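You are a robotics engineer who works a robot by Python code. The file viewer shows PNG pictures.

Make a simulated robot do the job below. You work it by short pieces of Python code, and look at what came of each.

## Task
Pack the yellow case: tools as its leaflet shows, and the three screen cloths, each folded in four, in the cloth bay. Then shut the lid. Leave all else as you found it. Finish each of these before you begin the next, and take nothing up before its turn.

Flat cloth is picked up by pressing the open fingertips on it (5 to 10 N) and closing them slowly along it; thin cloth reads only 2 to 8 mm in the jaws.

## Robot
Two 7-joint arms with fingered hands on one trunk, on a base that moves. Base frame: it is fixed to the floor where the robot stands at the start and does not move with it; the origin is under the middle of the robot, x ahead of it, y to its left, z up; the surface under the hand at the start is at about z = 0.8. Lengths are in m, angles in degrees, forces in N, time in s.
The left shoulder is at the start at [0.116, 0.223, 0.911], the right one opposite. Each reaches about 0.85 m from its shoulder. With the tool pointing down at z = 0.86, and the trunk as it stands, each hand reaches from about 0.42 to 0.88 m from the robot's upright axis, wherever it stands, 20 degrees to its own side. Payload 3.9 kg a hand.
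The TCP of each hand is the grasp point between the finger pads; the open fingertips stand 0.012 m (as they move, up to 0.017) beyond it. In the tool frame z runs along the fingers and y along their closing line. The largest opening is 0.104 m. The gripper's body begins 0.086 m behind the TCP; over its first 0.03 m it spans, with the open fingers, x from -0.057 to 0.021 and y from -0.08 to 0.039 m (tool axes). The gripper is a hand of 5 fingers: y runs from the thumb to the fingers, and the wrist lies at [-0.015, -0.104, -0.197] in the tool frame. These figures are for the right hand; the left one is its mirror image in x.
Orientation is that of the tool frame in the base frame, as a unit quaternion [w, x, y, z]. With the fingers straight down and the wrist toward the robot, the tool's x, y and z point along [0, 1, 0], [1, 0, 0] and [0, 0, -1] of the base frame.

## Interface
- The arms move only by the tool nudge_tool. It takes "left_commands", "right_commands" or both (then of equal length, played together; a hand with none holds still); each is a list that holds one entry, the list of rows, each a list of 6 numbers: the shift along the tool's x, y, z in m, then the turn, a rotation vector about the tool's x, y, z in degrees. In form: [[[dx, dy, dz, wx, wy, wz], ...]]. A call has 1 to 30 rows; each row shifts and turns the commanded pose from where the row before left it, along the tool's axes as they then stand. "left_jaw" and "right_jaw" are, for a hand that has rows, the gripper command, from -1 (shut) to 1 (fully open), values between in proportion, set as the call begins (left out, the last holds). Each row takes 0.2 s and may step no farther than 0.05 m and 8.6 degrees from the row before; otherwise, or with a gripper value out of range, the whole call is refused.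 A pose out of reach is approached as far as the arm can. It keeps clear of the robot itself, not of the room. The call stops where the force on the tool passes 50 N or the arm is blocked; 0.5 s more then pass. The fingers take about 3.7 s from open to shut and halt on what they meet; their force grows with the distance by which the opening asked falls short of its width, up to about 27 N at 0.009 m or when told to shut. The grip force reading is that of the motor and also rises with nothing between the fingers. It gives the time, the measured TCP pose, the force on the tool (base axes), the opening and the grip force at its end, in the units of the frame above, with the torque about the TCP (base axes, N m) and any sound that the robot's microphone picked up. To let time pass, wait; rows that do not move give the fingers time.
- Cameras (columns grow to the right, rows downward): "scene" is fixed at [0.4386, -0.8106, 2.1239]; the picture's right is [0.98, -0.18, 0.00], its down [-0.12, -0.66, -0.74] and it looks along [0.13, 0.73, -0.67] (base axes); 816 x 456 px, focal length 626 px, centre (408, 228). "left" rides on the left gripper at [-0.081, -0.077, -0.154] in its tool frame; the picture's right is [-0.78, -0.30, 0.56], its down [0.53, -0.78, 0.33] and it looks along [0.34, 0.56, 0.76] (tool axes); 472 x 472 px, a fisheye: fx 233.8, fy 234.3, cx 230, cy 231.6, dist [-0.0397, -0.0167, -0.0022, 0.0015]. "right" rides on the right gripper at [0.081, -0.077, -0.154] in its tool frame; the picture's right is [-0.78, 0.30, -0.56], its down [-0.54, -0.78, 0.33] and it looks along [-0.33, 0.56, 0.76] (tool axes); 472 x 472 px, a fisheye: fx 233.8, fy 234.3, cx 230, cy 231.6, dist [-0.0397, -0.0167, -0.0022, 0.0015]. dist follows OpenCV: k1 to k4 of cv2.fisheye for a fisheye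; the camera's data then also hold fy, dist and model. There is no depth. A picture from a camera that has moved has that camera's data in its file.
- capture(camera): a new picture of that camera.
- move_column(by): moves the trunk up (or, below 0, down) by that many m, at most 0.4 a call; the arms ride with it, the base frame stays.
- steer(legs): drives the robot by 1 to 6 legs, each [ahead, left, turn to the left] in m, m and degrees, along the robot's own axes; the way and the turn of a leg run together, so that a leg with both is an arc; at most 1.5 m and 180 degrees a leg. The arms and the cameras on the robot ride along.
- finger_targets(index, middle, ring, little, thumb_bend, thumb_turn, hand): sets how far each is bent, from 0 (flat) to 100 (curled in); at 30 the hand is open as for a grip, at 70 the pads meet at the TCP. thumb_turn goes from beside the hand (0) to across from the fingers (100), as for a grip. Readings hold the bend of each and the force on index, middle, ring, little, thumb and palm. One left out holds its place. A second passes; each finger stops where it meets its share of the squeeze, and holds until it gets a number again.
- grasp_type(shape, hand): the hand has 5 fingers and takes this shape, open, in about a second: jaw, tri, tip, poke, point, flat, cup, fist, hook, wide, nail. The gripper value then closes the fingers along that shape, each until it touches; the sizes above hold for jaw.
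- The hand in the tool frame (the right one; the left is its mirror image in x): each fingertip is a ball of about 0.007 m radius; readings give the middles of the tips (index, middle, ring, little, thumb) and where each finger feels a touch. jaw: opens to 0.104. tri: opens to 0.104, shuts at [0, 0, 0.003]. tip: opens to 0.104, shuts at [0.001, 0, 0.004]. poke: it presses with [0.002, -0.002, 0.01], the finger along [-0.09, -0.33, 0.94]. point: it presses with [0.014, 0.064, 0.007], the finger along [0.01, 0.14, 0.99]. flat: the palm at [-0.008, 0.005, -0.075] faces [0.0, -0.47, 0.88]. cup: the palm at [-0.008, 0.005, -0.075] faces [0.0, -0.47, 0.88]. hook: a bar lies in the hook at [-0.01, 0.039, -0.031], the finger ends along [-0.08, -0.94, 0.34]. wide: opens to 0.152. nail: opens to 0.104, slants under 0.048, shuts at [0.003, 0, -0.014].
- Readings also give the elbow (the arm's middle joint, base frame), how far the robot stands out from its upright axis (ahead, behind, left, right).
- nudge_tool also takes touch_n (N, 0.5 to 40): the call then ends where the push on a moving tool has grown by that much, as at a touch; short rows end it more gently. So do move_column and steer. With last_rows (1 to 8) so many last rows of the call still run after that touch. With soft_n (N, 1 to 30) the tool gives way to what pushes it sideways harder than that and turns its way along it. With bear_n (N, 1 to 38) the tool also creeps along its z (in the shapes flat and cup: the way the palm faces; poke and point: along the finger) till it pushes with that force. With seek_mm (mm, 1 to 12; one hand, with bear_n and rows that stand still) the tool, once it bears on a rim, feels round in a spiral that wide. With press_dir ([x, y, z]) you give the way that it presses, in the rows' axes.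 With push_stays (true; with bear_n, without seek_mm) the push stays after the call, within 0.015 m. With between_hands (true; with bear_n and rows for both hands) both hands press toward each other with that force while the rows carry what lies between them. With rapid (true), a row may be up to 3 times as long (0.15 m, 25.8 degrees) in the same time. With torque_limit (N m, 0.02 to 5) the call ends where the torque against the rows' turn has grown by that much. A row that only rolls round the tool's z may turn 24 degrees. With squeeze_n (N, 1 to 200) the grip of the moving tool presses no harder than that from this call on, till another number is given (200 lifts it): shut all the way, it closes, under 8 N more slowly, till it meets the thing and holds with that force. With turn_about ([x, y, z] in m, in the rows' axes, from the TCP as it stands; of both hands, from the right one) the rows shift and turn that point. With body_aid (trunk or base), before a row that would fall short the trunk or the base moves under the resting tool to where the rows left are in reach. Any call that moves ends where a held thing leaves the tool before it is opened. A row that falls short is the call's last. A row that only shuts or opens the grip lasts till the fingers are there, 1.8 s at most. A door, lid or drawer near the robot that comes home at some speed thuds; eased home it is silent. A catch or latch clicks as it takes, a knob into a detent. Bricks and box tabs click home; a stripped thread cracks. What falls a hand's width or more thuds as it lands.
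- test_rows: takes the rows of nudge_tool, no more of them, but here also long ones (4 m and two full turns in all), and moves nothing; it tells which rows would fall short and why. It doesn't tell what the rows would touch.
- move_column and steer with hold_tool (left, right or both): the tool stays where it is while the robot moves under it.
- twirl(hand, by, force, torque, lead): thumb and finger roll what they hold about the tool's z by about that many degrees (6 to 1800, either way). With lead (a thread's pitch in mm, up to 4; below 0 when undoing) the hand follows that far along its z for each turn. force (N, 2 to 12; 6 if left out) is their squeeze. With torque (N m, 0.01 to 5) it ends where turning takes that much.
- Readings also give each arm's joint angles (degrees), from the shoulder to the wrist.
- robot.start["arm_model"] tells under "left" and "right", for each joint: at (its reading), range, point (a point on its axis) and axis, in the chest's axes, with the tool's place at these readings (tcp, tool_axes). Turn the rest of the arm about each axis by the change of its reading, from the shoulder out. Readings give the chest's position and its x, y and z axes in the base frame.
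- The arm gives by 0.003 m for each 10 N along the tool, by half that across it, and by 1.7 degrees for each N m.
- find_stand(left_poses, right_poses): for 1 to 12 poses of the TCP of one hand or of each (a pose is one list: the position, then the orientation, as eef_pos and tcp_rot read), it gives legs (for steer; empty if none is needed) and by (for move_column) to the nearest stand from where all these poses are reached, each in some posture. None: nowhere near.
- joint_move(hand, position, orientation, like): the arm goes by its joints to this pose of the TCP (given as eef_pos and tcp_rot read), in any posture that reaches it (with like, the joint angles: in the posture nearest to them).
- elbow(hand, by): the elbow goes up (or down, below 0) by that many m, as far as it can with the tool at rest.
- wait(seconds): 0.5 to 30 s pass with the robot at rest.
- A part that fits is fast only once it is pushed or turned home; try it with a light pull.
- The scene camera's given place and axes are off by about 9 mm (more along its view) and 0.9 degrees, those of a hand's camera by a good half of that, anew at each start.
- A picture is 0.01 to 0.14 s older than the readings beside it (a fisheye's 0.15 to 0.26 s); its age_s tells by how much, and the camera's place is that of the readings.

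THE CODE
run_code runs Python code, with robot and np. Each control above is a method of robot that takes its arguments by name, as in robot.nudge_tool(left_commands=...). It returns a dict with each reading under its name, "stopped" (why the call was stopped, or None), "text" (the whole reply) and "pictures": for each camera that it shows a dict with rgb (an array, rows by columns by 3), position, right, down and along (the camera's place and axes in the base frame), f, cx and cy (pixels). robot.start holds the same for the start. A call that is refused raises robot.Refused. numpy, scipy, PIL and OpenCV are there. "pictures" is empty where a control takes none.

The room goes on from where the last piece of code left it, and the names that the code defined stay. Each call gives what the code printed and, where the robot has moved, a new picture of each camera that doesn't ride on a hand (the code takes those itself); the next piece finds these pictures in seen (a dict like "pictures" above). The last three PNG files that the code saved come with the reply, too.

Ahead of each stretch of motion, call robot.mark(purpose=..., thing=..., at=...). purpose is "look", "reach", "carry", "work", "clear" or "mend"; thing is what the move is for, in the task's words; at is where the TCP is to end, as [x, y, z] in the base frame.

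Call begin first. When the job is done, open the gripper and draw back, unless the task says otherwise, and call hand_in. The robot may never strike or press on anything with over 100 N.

Request:
begin()

```text
The code runs in /workdir/runs/start0.
time: 0.0
left_eef_pos: [0.4585, 0.4316, 0.9845]
left_tcp_rot: [0.001, 0.707, 0.707, -0.001]
left_force: [0.0, 0.0, 0.0]
left_torque: [0.0, 0.0, 0.0]
left_opening: 0.1035
left_grip_force: 0.0
left_shape: jaw
left_bend: [30.0, 30.0, 30.0, 30.0, 30.0, 97.0]
left_finger forces: [0.0, 0.0, 0.1, 0.0, 0.1, 0.1]
left_fingertips: [[-0.0061, 0.0575, 0.0029], [0.0105, 0.0593, 0.004], [0.0287, 0.0597, -0.0001], [0.0437, 0.0568, -0.0192], [0.0001, -0.0594, 0.0019]]
left_joint angles: [31.9, 106.9, 28.8, 103.2, 104.7, -87.2, 20.8]
left_elbow: [0.115, 0.534, 1.017]
right_eef_pos: [0.4341, 0.0505, 0.984]
right_tcp_rot: [-0.001, 0.707, 0.707, -0.001]
right_force: [0.0, 0.0, 0.0]
right_torque: [0.0, 0.0, 0.0]
right_opening: 0.1037
right_grip_force: 0.1
right_shape: jaw
right_bend: [30.0, 30.0, 30.0, 30.0, 30.0, 97.0]
right_finger forces: [0.0, 0.0, 0.0, 0.0, 0.0, 0.0]
right_fingertips: [[0.0063, 0.0578, 0.0027], [-0.0114, 0.0588, 0.0034], [-0.0274, 0.0586, 0.0], [-0.0434, 0.0571, -0.0193], [0.0001, -0.059, 0.0018]]
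right_joint angles: [153.6, 10.6, -78.8, 101.7, -83.0, 100.8, -87.7]
right_elbow: [0.356, -0.264, 1.131]
trunk travel left (down, up): [-0.061, 0.33]
robot x, y, heading: [-0.0001, -0.0024, 0.0]
stands out: [0.54, 0.46, 0.61, 0.32]
chest position: [0.0806, 0.002, 0.9255]
chest axes: [[0.9266, -0.0008, -0.3762], [0.0, 1.0, -0.0021], [0.3762, 0.002, 0.9266]]
at 0 s; pictures: scene
```

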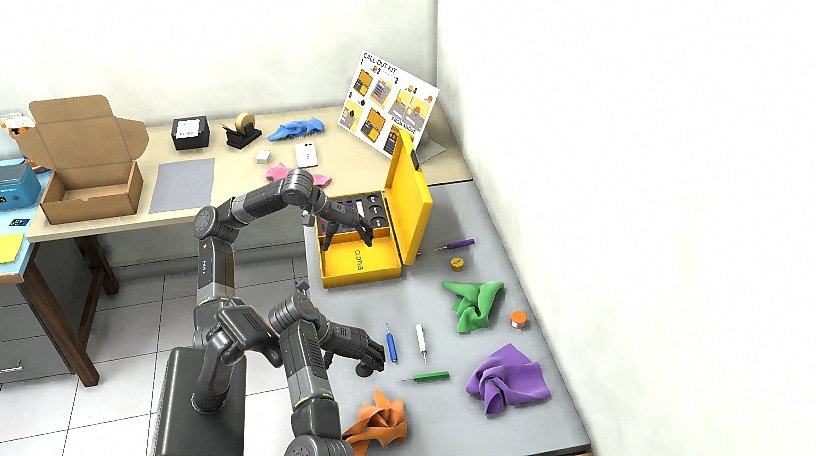

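```python
from PIL import Image
import cv2, json
print(robot.start.keys())
def save(p,name,scale=1,crop=None):
    im=Image.fromarray(p['rgb'] if isinstance(p,dict) else p)
    if crop: im=im.crop(crop)
    if scale!=1: im=im.resize((int(im.width*scale),int(im.height*scale)),Image.LANCZOS)
    im.save(name)
S=robot.capture('scene'); L=robot.capture('left'); R=robot.capture('right')
print(S.keys()); print(S['pictures']['scene'].keys())
s0=S['pictures']['scene']; l0=L['pictures']['left']; r0=R['pictures']['right']
for p in (s0,l0,r0): print({k:v for k,v in p.items() if k!='rgb'})
save(s0,'s.png',3,(280,30,620,456)); save(l0,'l.png',2); save(r0,'r.png',2)
print(robot.start['arm_model'])
```

```text
dict_keys(['stopped', 'text', 'time', 'left_eef_pos', 'left_tcp_rot', 'left_force', 'left_torque', 'left_opening', 'left_grip_force', 'left_shape', 'left_bend', 'left_finger forces', 'left_fingertips', 'left_joint angles', 'left_elbow', 'right_eef_pos', 'right_tcp_rot', 'right_force', 'right_torque', 'right_opening', 'right_grip_force', 'right_shape', 'right_bend', 'right_finger forces', 'right_fingertips', 'right_joint angles', 'right_elbow', 'trunk travel left (down, up)', 'robot x, y, heading', 'stands out', 'chest position', 'chest axes', 'pictures', 'arm_model'])
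Traceback (most recent call last):
  File "code1", line 10, in <module>
    S=robot.capture('scene'); L=robot.capture('left'); R=robot.capture('right')
TypeError: Robot.__getattr__.<locals>.call() takes 0 positional arguments but 1 was given
at 0 s; pictures: none, as the robot has not moved
```

```python
S=robot.capture(camera='scene'); L=robot.capture(camera='left'); R=robot.capture(camera='right')
print(S.keys()); print(S['pictures']['scene'].keys())
s0=S['pictures']['scene']; l0=L['pictures']['left']; r0=R['pictures']['right']
for p in (s0,l0,r0): print({k:v for k,v in p.items() if k!='rgb'})
save(s0,'s.png',3,(280,30,620,456)); save(l0,'l.png',2); save(r0,'r.png',2)
print(robot.start['arm_model'])
```

```text
dict_keys(['stopped', 'text', 'taken', 'pictures'])
dict_keys(['position', 'right', 'down', 'along', 'f', 'cx', 'cy', 'age_s', 'rgb'])
{'position': array([ 0.4386, -0.8106,  2.1239]), 'right': array([ 0.9845, -0.1754,  0.    ]), 'down': array([-0.1172, -0.6579, -0.7439]), 'along': array([ 0.1305,  0.7324, -0.6683]), 'f': 626.4, 'cx': 408.0, 'cy': 228.0, 'age_s': 0.044}
{'position': array([0.382 , 0.3504, 1.1384]), 'right': array([-0.2946, -0.7774, -0.5557]), 'down': array([-0.7777,  0.533 , -0.3334]), 'along': array([ 0.5553,  0.3339, -0.7617]), 'f': 233.8, 'cx': 230.0, 'cy': 231.6, 'fy': 234.3, 'dist': array([-0.0397, -0.0167, -0.0022,  0.0015]), 'model': 'fisheye', 'age_s': 0.225}
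{'position': array([0.3572, 0.132 , 1.1384]), 'right': array([ 0.2976, -0.7751,  0.5574]), 'down': array([-0.7763, -0.5363, -0.3313]), 'along': array([ 0.5556, -0.3341, -0.7613]), 'f': 233.8, 'cx': 230.0, 'cy': 231.6, 'fy': 234.3, 'dist': array([-0.0397, -0.0167, -0.0022,  0.0015]), 'model': 'fisheye', 'age_s': 0.207}
{'left': {'at': [31.91, 106.92, 28.82, 103.21, 104.7, -87.22, 20.82], 'range': [[-66.0, 170.0], [-23.0, 147.0], [-147.0, 147.0], [2.0, 144.0], [-164.0, 164.0], [-115.0, 115.0], [-172.0, 172.0]], 'point': [[0.0376, 0.1516, 0.0003], [0.0376, 0.2211, 0.0005], [0.0223, 0.3151, 0.0249], [-0.0033, 0.5315, 0.099], [0.0463, 0.515, 0.1829], [0.1534, 0.4417, 0.3424], [0.2006, 0.4419, 0.3143]], 'axis': [[0.0008, -1.0, -0.002], [0.8477, -0.0004, 0.5305], [0.1552, -0.9561, -0.2487], [0.853, 0.2566, -0.4544], [-0.5205, 0.3563, -0.7759], [-0.1805, -0.9341, -0.3079], [-0.8588, -0.003, 0.5123]], 'slides': [False, False, False, False, False, False, False], 'tcp': [0.3246, 0.4274, 0.1992], 'tool_axes': [[-0.0018, 1.0, 0.0028], [0.926, 0.0006, 0.3776], [0.3776, 0.0033, -0.926]]}, 'right': {'at': [153.58, 10.61, -78.76, 101.75, -83.03, 100.77, -87.72], 'range': [[-66.0, 170.0], [-23.0, 147.0], [-147.0, 147.0], [2.0, 144.0], [-164.0, 164.0], [-115.0, 115.0], [-172.0, 172.0]], 'point': [[0.0379, -0.1555, -0.0003], [0.0379, -0.225, -0.0004], [0.0807, -0.2432, 0.0862], [0.1787, -0.2665, 0.2932], [0.1692, -0.1713, 0.3178], [0.1318, 0.0305, 0.3313], [0.179, 0.0307, 0.303]], 'axis': [[0.0008, -1.0, -0.002], [0.8966, 0.0016, -0.4429], [0.4355, -0.1855, 0.8809], [-0.8951, -0.193, 0.4019], [-0.1821, 0.9811, 0.0656], [-0.5126, -0.0378, -0.8578], [0.8583, 0.0032, -0.5131]], 'slides': [False, False, False, False, False, False, False], 'tcp': [0.3028, 0.0463, 0.1879], 'tool_axes': [[-0.0017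, 1.0, 0.0034], [0.9263, 0.0003, 0.3767], [0.3767, 0.0038, -0.9263]]}}
at 0 s; pictures: s.png, l.png, r.png
```

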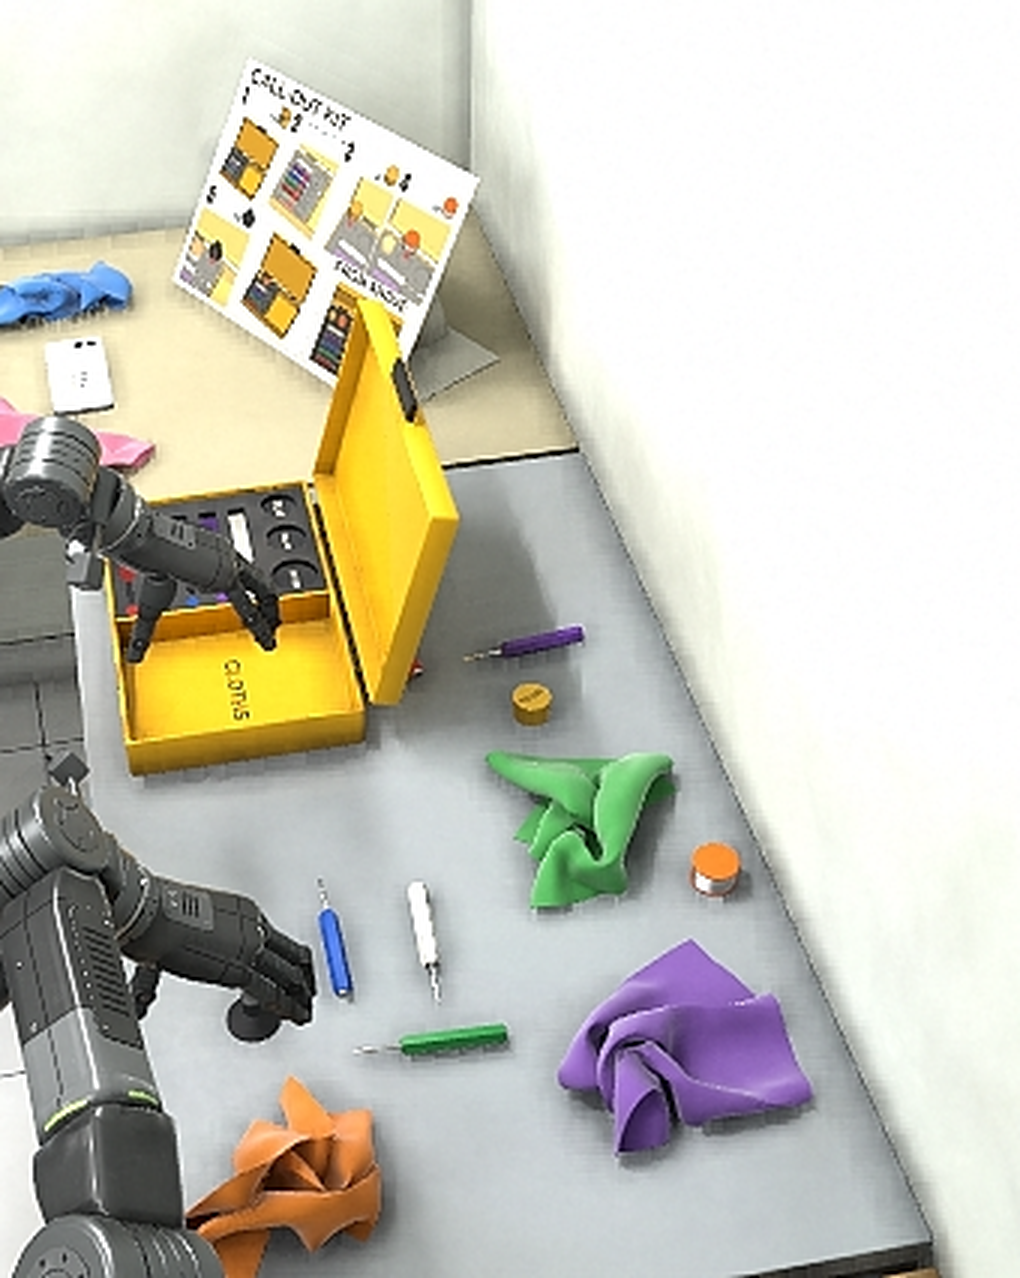

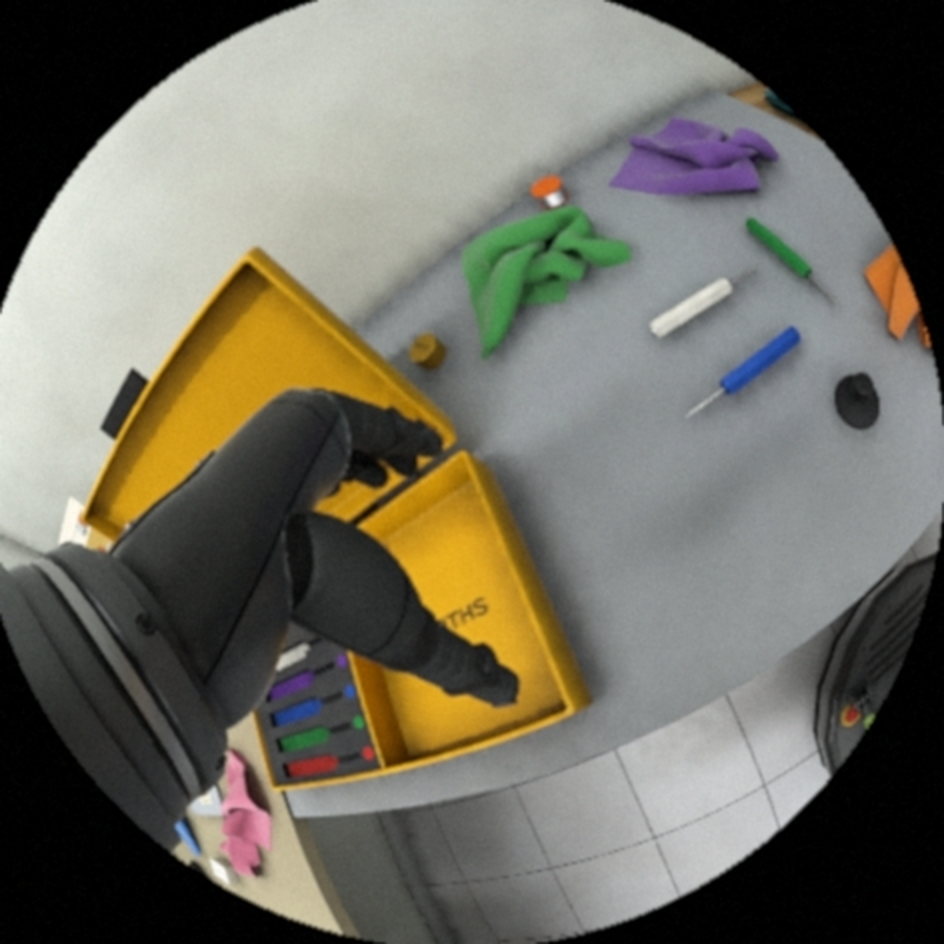

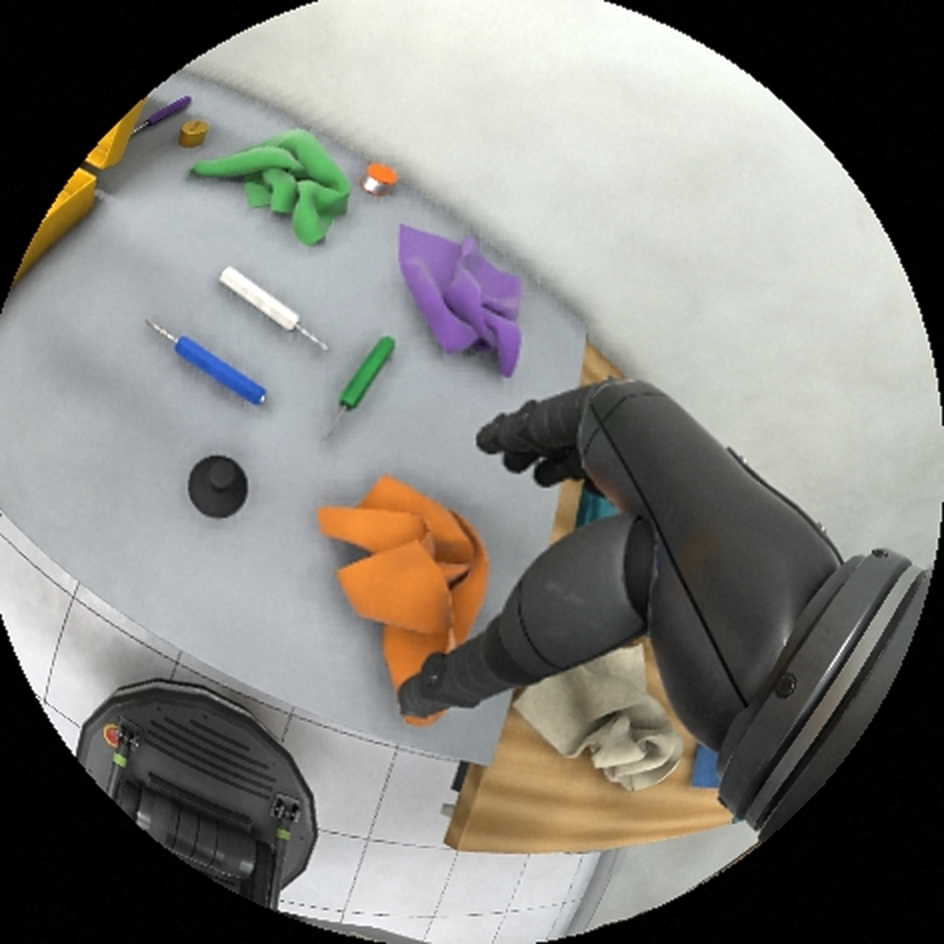

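```python
from scipy.spatial.transform import Rotation as Rot
def proj(p,X):
    X=np.asarray(X,float); d=X-p['position']
    x=d@p['right']; y=d@p['down']; z=d@p['along']
    if p.get('model')=='fisheye':
        r=np.hypot(x,y)+1e-12; th=np.arctan2(r,z); k=p['dist']
        td=th*(1+k[0]*th**2+k[1]*th**4+k[2]*th**6+k[3]*th**8)
        return np.stack([p['cx']+p['f']*td*x/r,p['cy']+p['fy']*td*y/r],-1)
    return np.stack([p['cx']+p['f']*x/z,p['cy']+p['f']*y/z],-1)
def ray(p,u,v):
    if p.get('model')=='fisheye':
        a=(u-p['cx'])/p['f']; b=(v-p['cy'])/p['fy']; td=np.hypot(a,b)+1e-12; k=p['dist']; th=td
        for _ in range(30):
            th=th-(th*(1+k[0]*th**2+k[1]*th**4+k[2]*th**6+k[3]*th**8)-td)/(1+3*k[0]*th**2+5*k[1]*th**4+7*k[2]*th**6+9*k[3]*th**8)
        d=np.sin(th)*(a/td*p['right']+b/td*p['down'])+np.cos(th)*p['along']
    else:
        d=(u-p['cx'])/p['f']*p['right']+(v-p['cy'])/p['f']*p['down']+p['along']
    return d/np.linalg.norm(d)
def hit(p,u,v,z):
    d=ray(p,u,v); return p['position']+d*(z-p['position'][2])/d[2]
def tri(*obs):
    A=np.zeros((3,3)); b=np.zeros(3); rs=[]
    for p,u,v in obs:
        d=ray(p,u,v); M=np.eye(3)-np.outer(d,d); A+=M; b+=M@p['position']; rs.append((M,p['position']))
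    X=np.linalg.solve(A,b); return X,[float(np.linalg.norm(M@(X-o))) for M,o in rs]
def ortho(p,xr,yr,z,res=0.001,grid=0.05,name=None):
    # up = +x, left = +y
    xs=np.arange(xr[1],xr[0],-res); ys=np.arange(yr[1],yr[0],-res)
    X,Y=np.meshgrid(xs,ys,indexing='ij'); P=np.stack([X,Y,np.full_like(X,z)],-1)
    uv=proj(p,P).astype(np.float32)
    im=cv2.remap(np.ascontiguousarray(p['rgb']),uv[...,0],uv[...,1],cv2.INTER_CUBIC)
    if grid:
        ov=im.copy()
        for x in np.arange(np.ceil(xr[0]/grid)*grid,xr[1],grid):
            r=int(round((xr[1]-x)/res)); cv2.line(ov,(0,r),(im.shape[1],r),(0,255,255),1); cv2.putText(im,'%.2f'%x,(2,r-2),0,0.4,(255,0,0),1);cv2.putText(ov,'%.2f'%x,(2,r-2),0,0.4,(255,0,0),1)
        for y in np.arange(np.ceil(yr[0]/grid)*grid,yr[1],grid):
            c=int(round((yr[1]-y)/res)); cv2.line(ov,(c,0),(c,im.shape[0]),(0,255,255),1); cv2.putText(im,'%.2f'%y,(c+2,12),0,0.4,(255,0,0),1);cv2.putText(ov,'%.2f'%y,(c+2,12),0,0.4,(255,0,0),1)
        im=cv2.addWeighted(im,0.7,ov,0.3,0)
    if name: Image.fromarray(im).save(name)
    return im
save(s0,'s.png',9,(330,42,450,172))
ortho(s0,(0.25,1.1),(-0.35,0.85),0.8,name='o.png')
src=np.float32([[250/3+280,58/3+30],[480/3+280,178/3+30],[400/3+280,425/3+30],[172/3+280,280/3+30]])-0.33
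H=cv2.getPerspectiveTransform(src,np.float32([[0,0],[1200,0],[1200,900],[0,900]]))
Image.fromarray(cv2.warpPerspective(s0['rgb'],H,(1200,900),flags=cv2.INTER_CUBIC)).save('leaf.png')
```

```text
at 0 s; pictures: s.png, o.png, leaf.png
```

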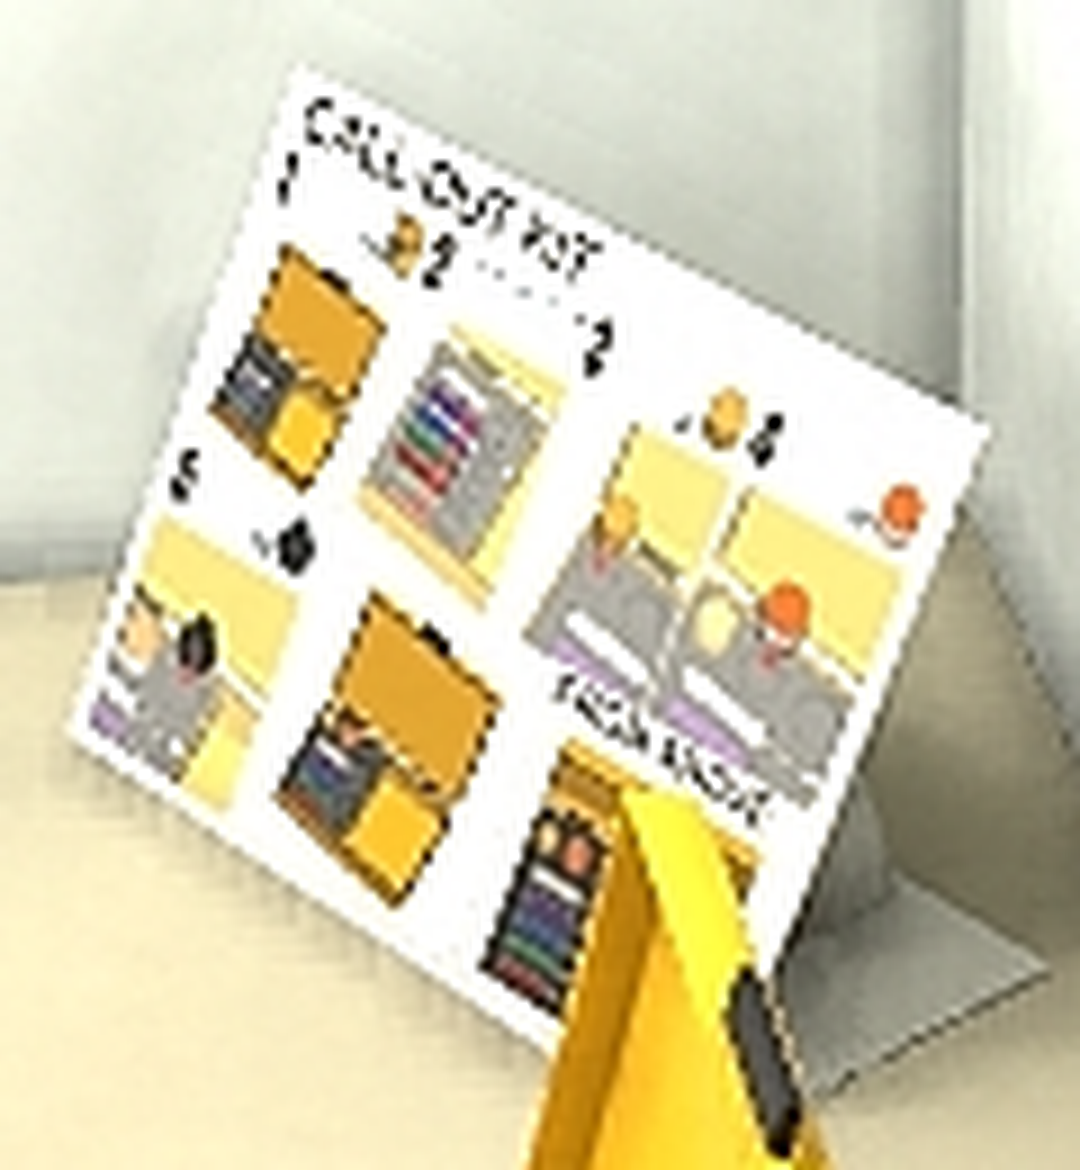

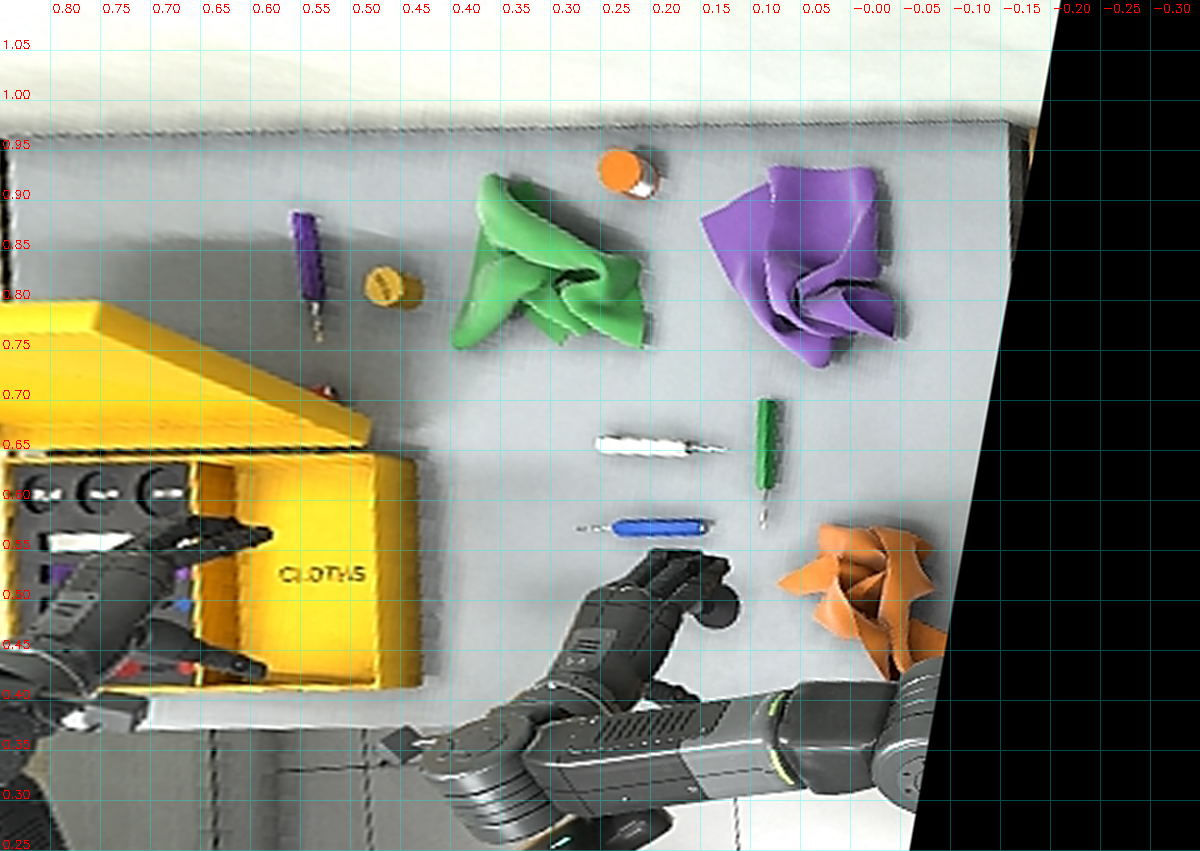

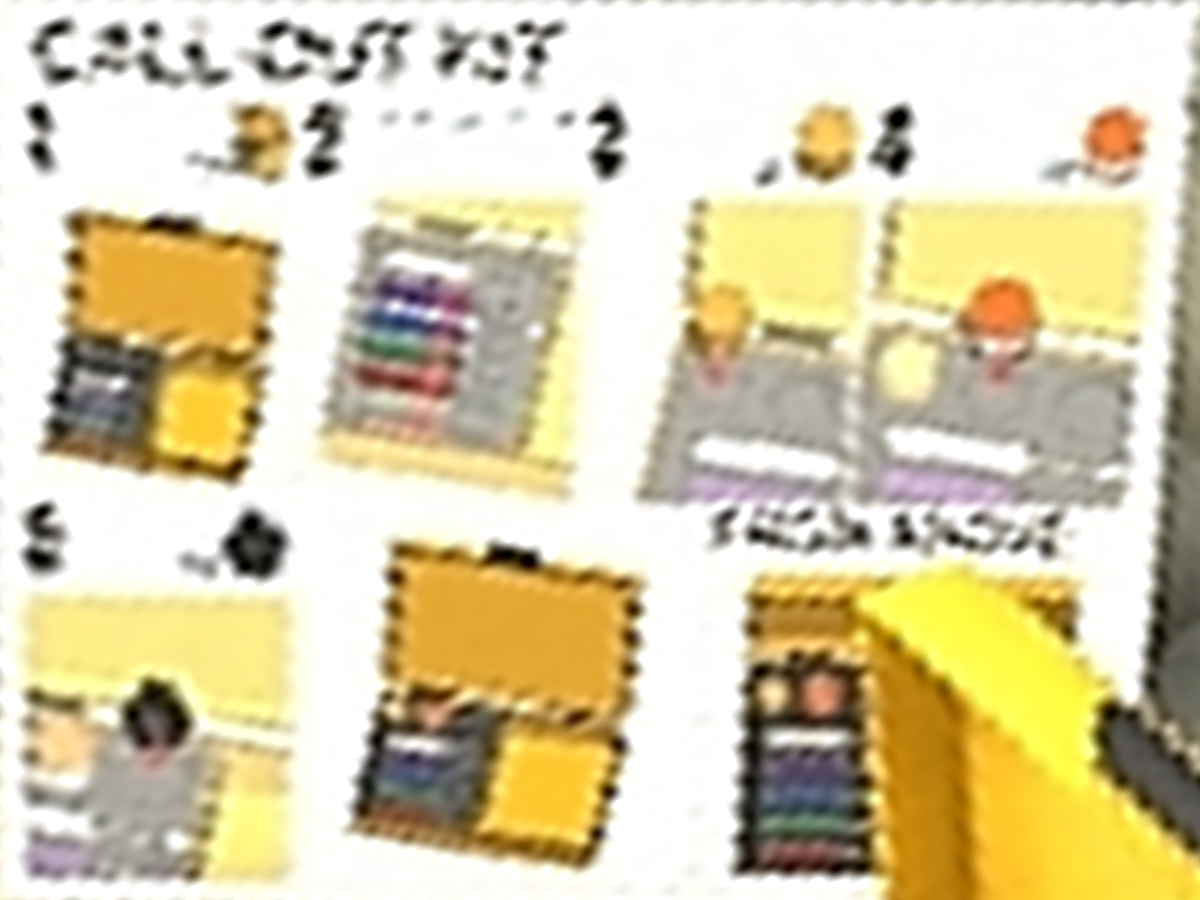

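```python
ortho(l0,(0.25,1.1),(-0.35,0.9),0.8,name='ol.png')
ortho(r0,(0.2,1.1),(-0.55,0.7),0.8,name='or.png')
save(s0,'s.png',8,(310,120,480,300))
```

```text
at 0 s; pictures: ol.png, or.png, s.png
```

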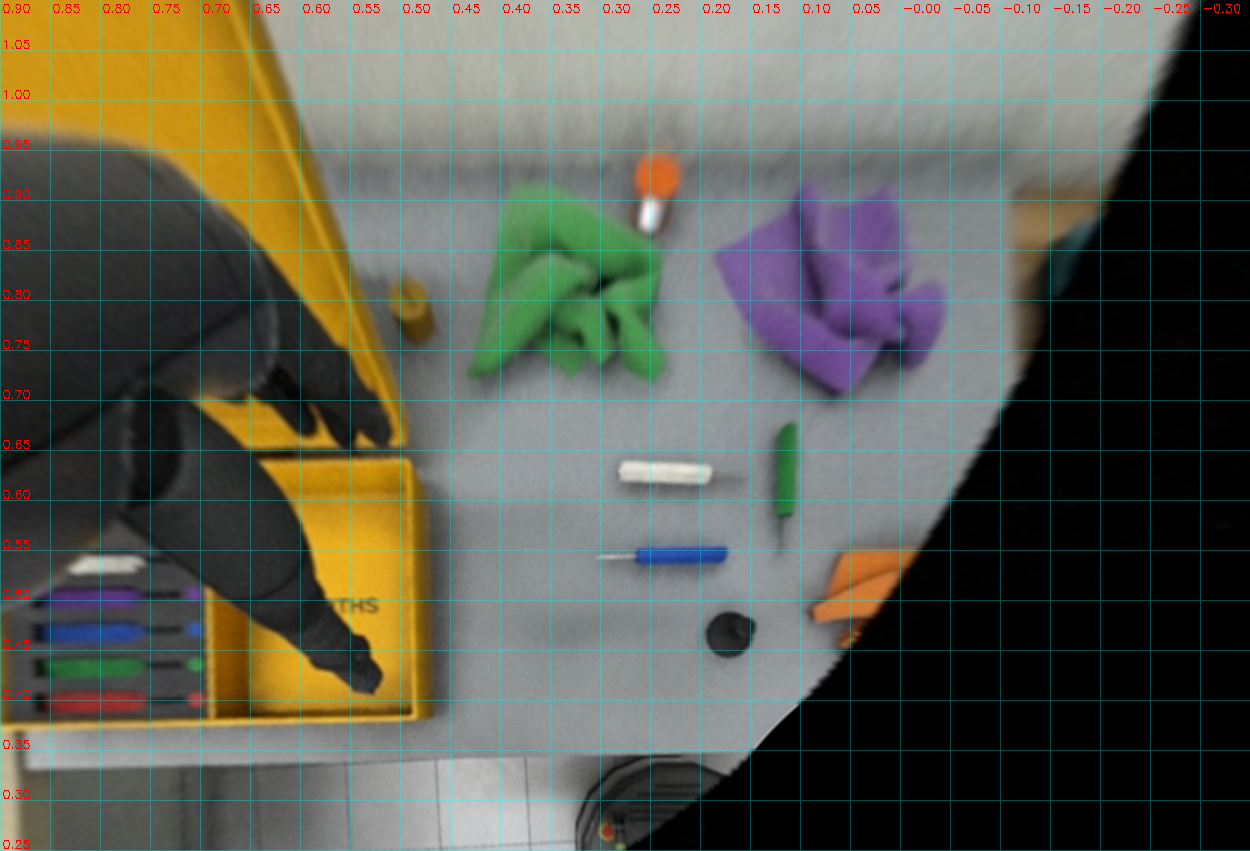

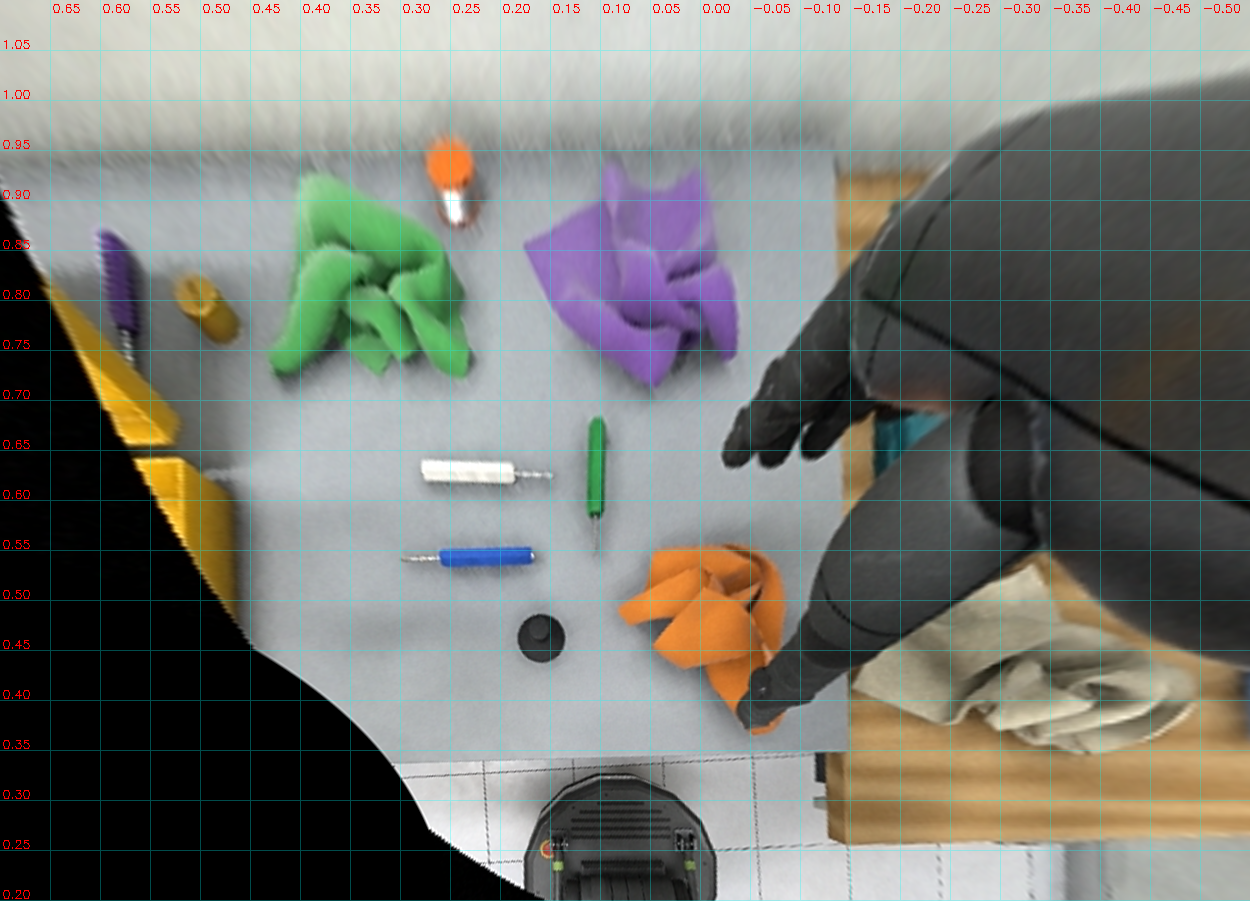

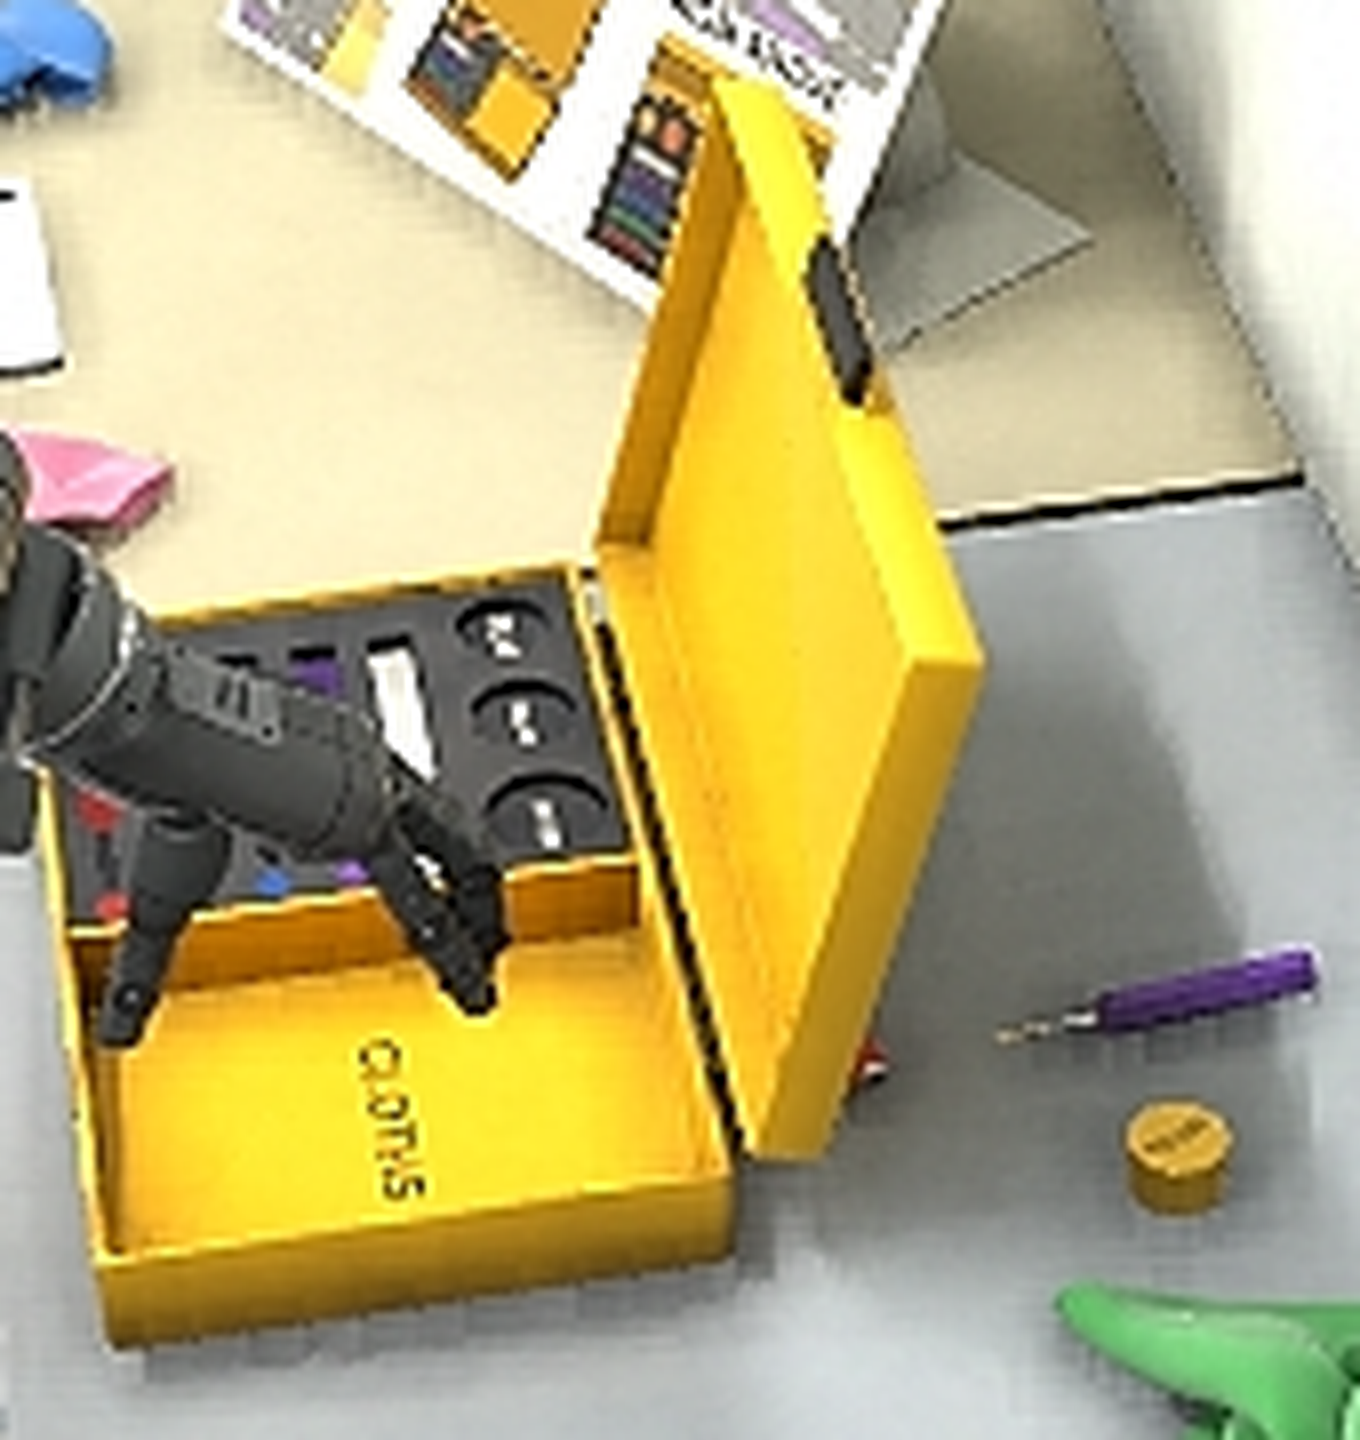

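```python
def zoom(p,box,s,name=None,step=10,marks=None):
    x0,y0,x1,y1=[int(b) for b in box]
    rgb=p['rgb'] if isinstance(p,dict) else p
    M=np.float32([[s,0,-x0*s],[0,s,-y0*s]])
    im=cv2.warpAffine(np.ascontiguousarray(rgb),M,(int((x1-x0)*s),int((y1-y0)*s)),flags=cv2.INTER_CUBIC)
    if step:
        for x in range((x0//step+1)*step,x1,step):
            c=int((x-x0)*s); cv2.line(im,(c,0),(c,6),(255,0,0),1)
            if x%(2*step)==0: cv2.putText(im,str(x),(c-12,18),0,0.4,(255,0,0),1)
        for y in range((y0//step+1)*step,y1,step):
            r=int((y-y0)*s); cv2.line(im,(0,r),(6,r),(255,0,0),1)
            if y%(2*step)==0: cv2.putText(im,str(y),(8,r+4),0,0.4,(255,0,0),1)
    if marks is not None:
        for u,v in marks: cv2.drawMarker(im,(int(round((u-x0)*s)),int(round((v-y0)*s))),(255,0,255),cv2.MARKER_CROSS,9,1)
    if name: Image.fromarray(im).save(name)
    return im
zoom(s0,(300,120,600,456),4,'s.png')
zoom(l0,(20,30,460,420),3,'l.png')
zoom(r0,(0,20,330,400),3,'r.png')
```

```text
at 0 s; pictures: s.png, l.png, r.png
```

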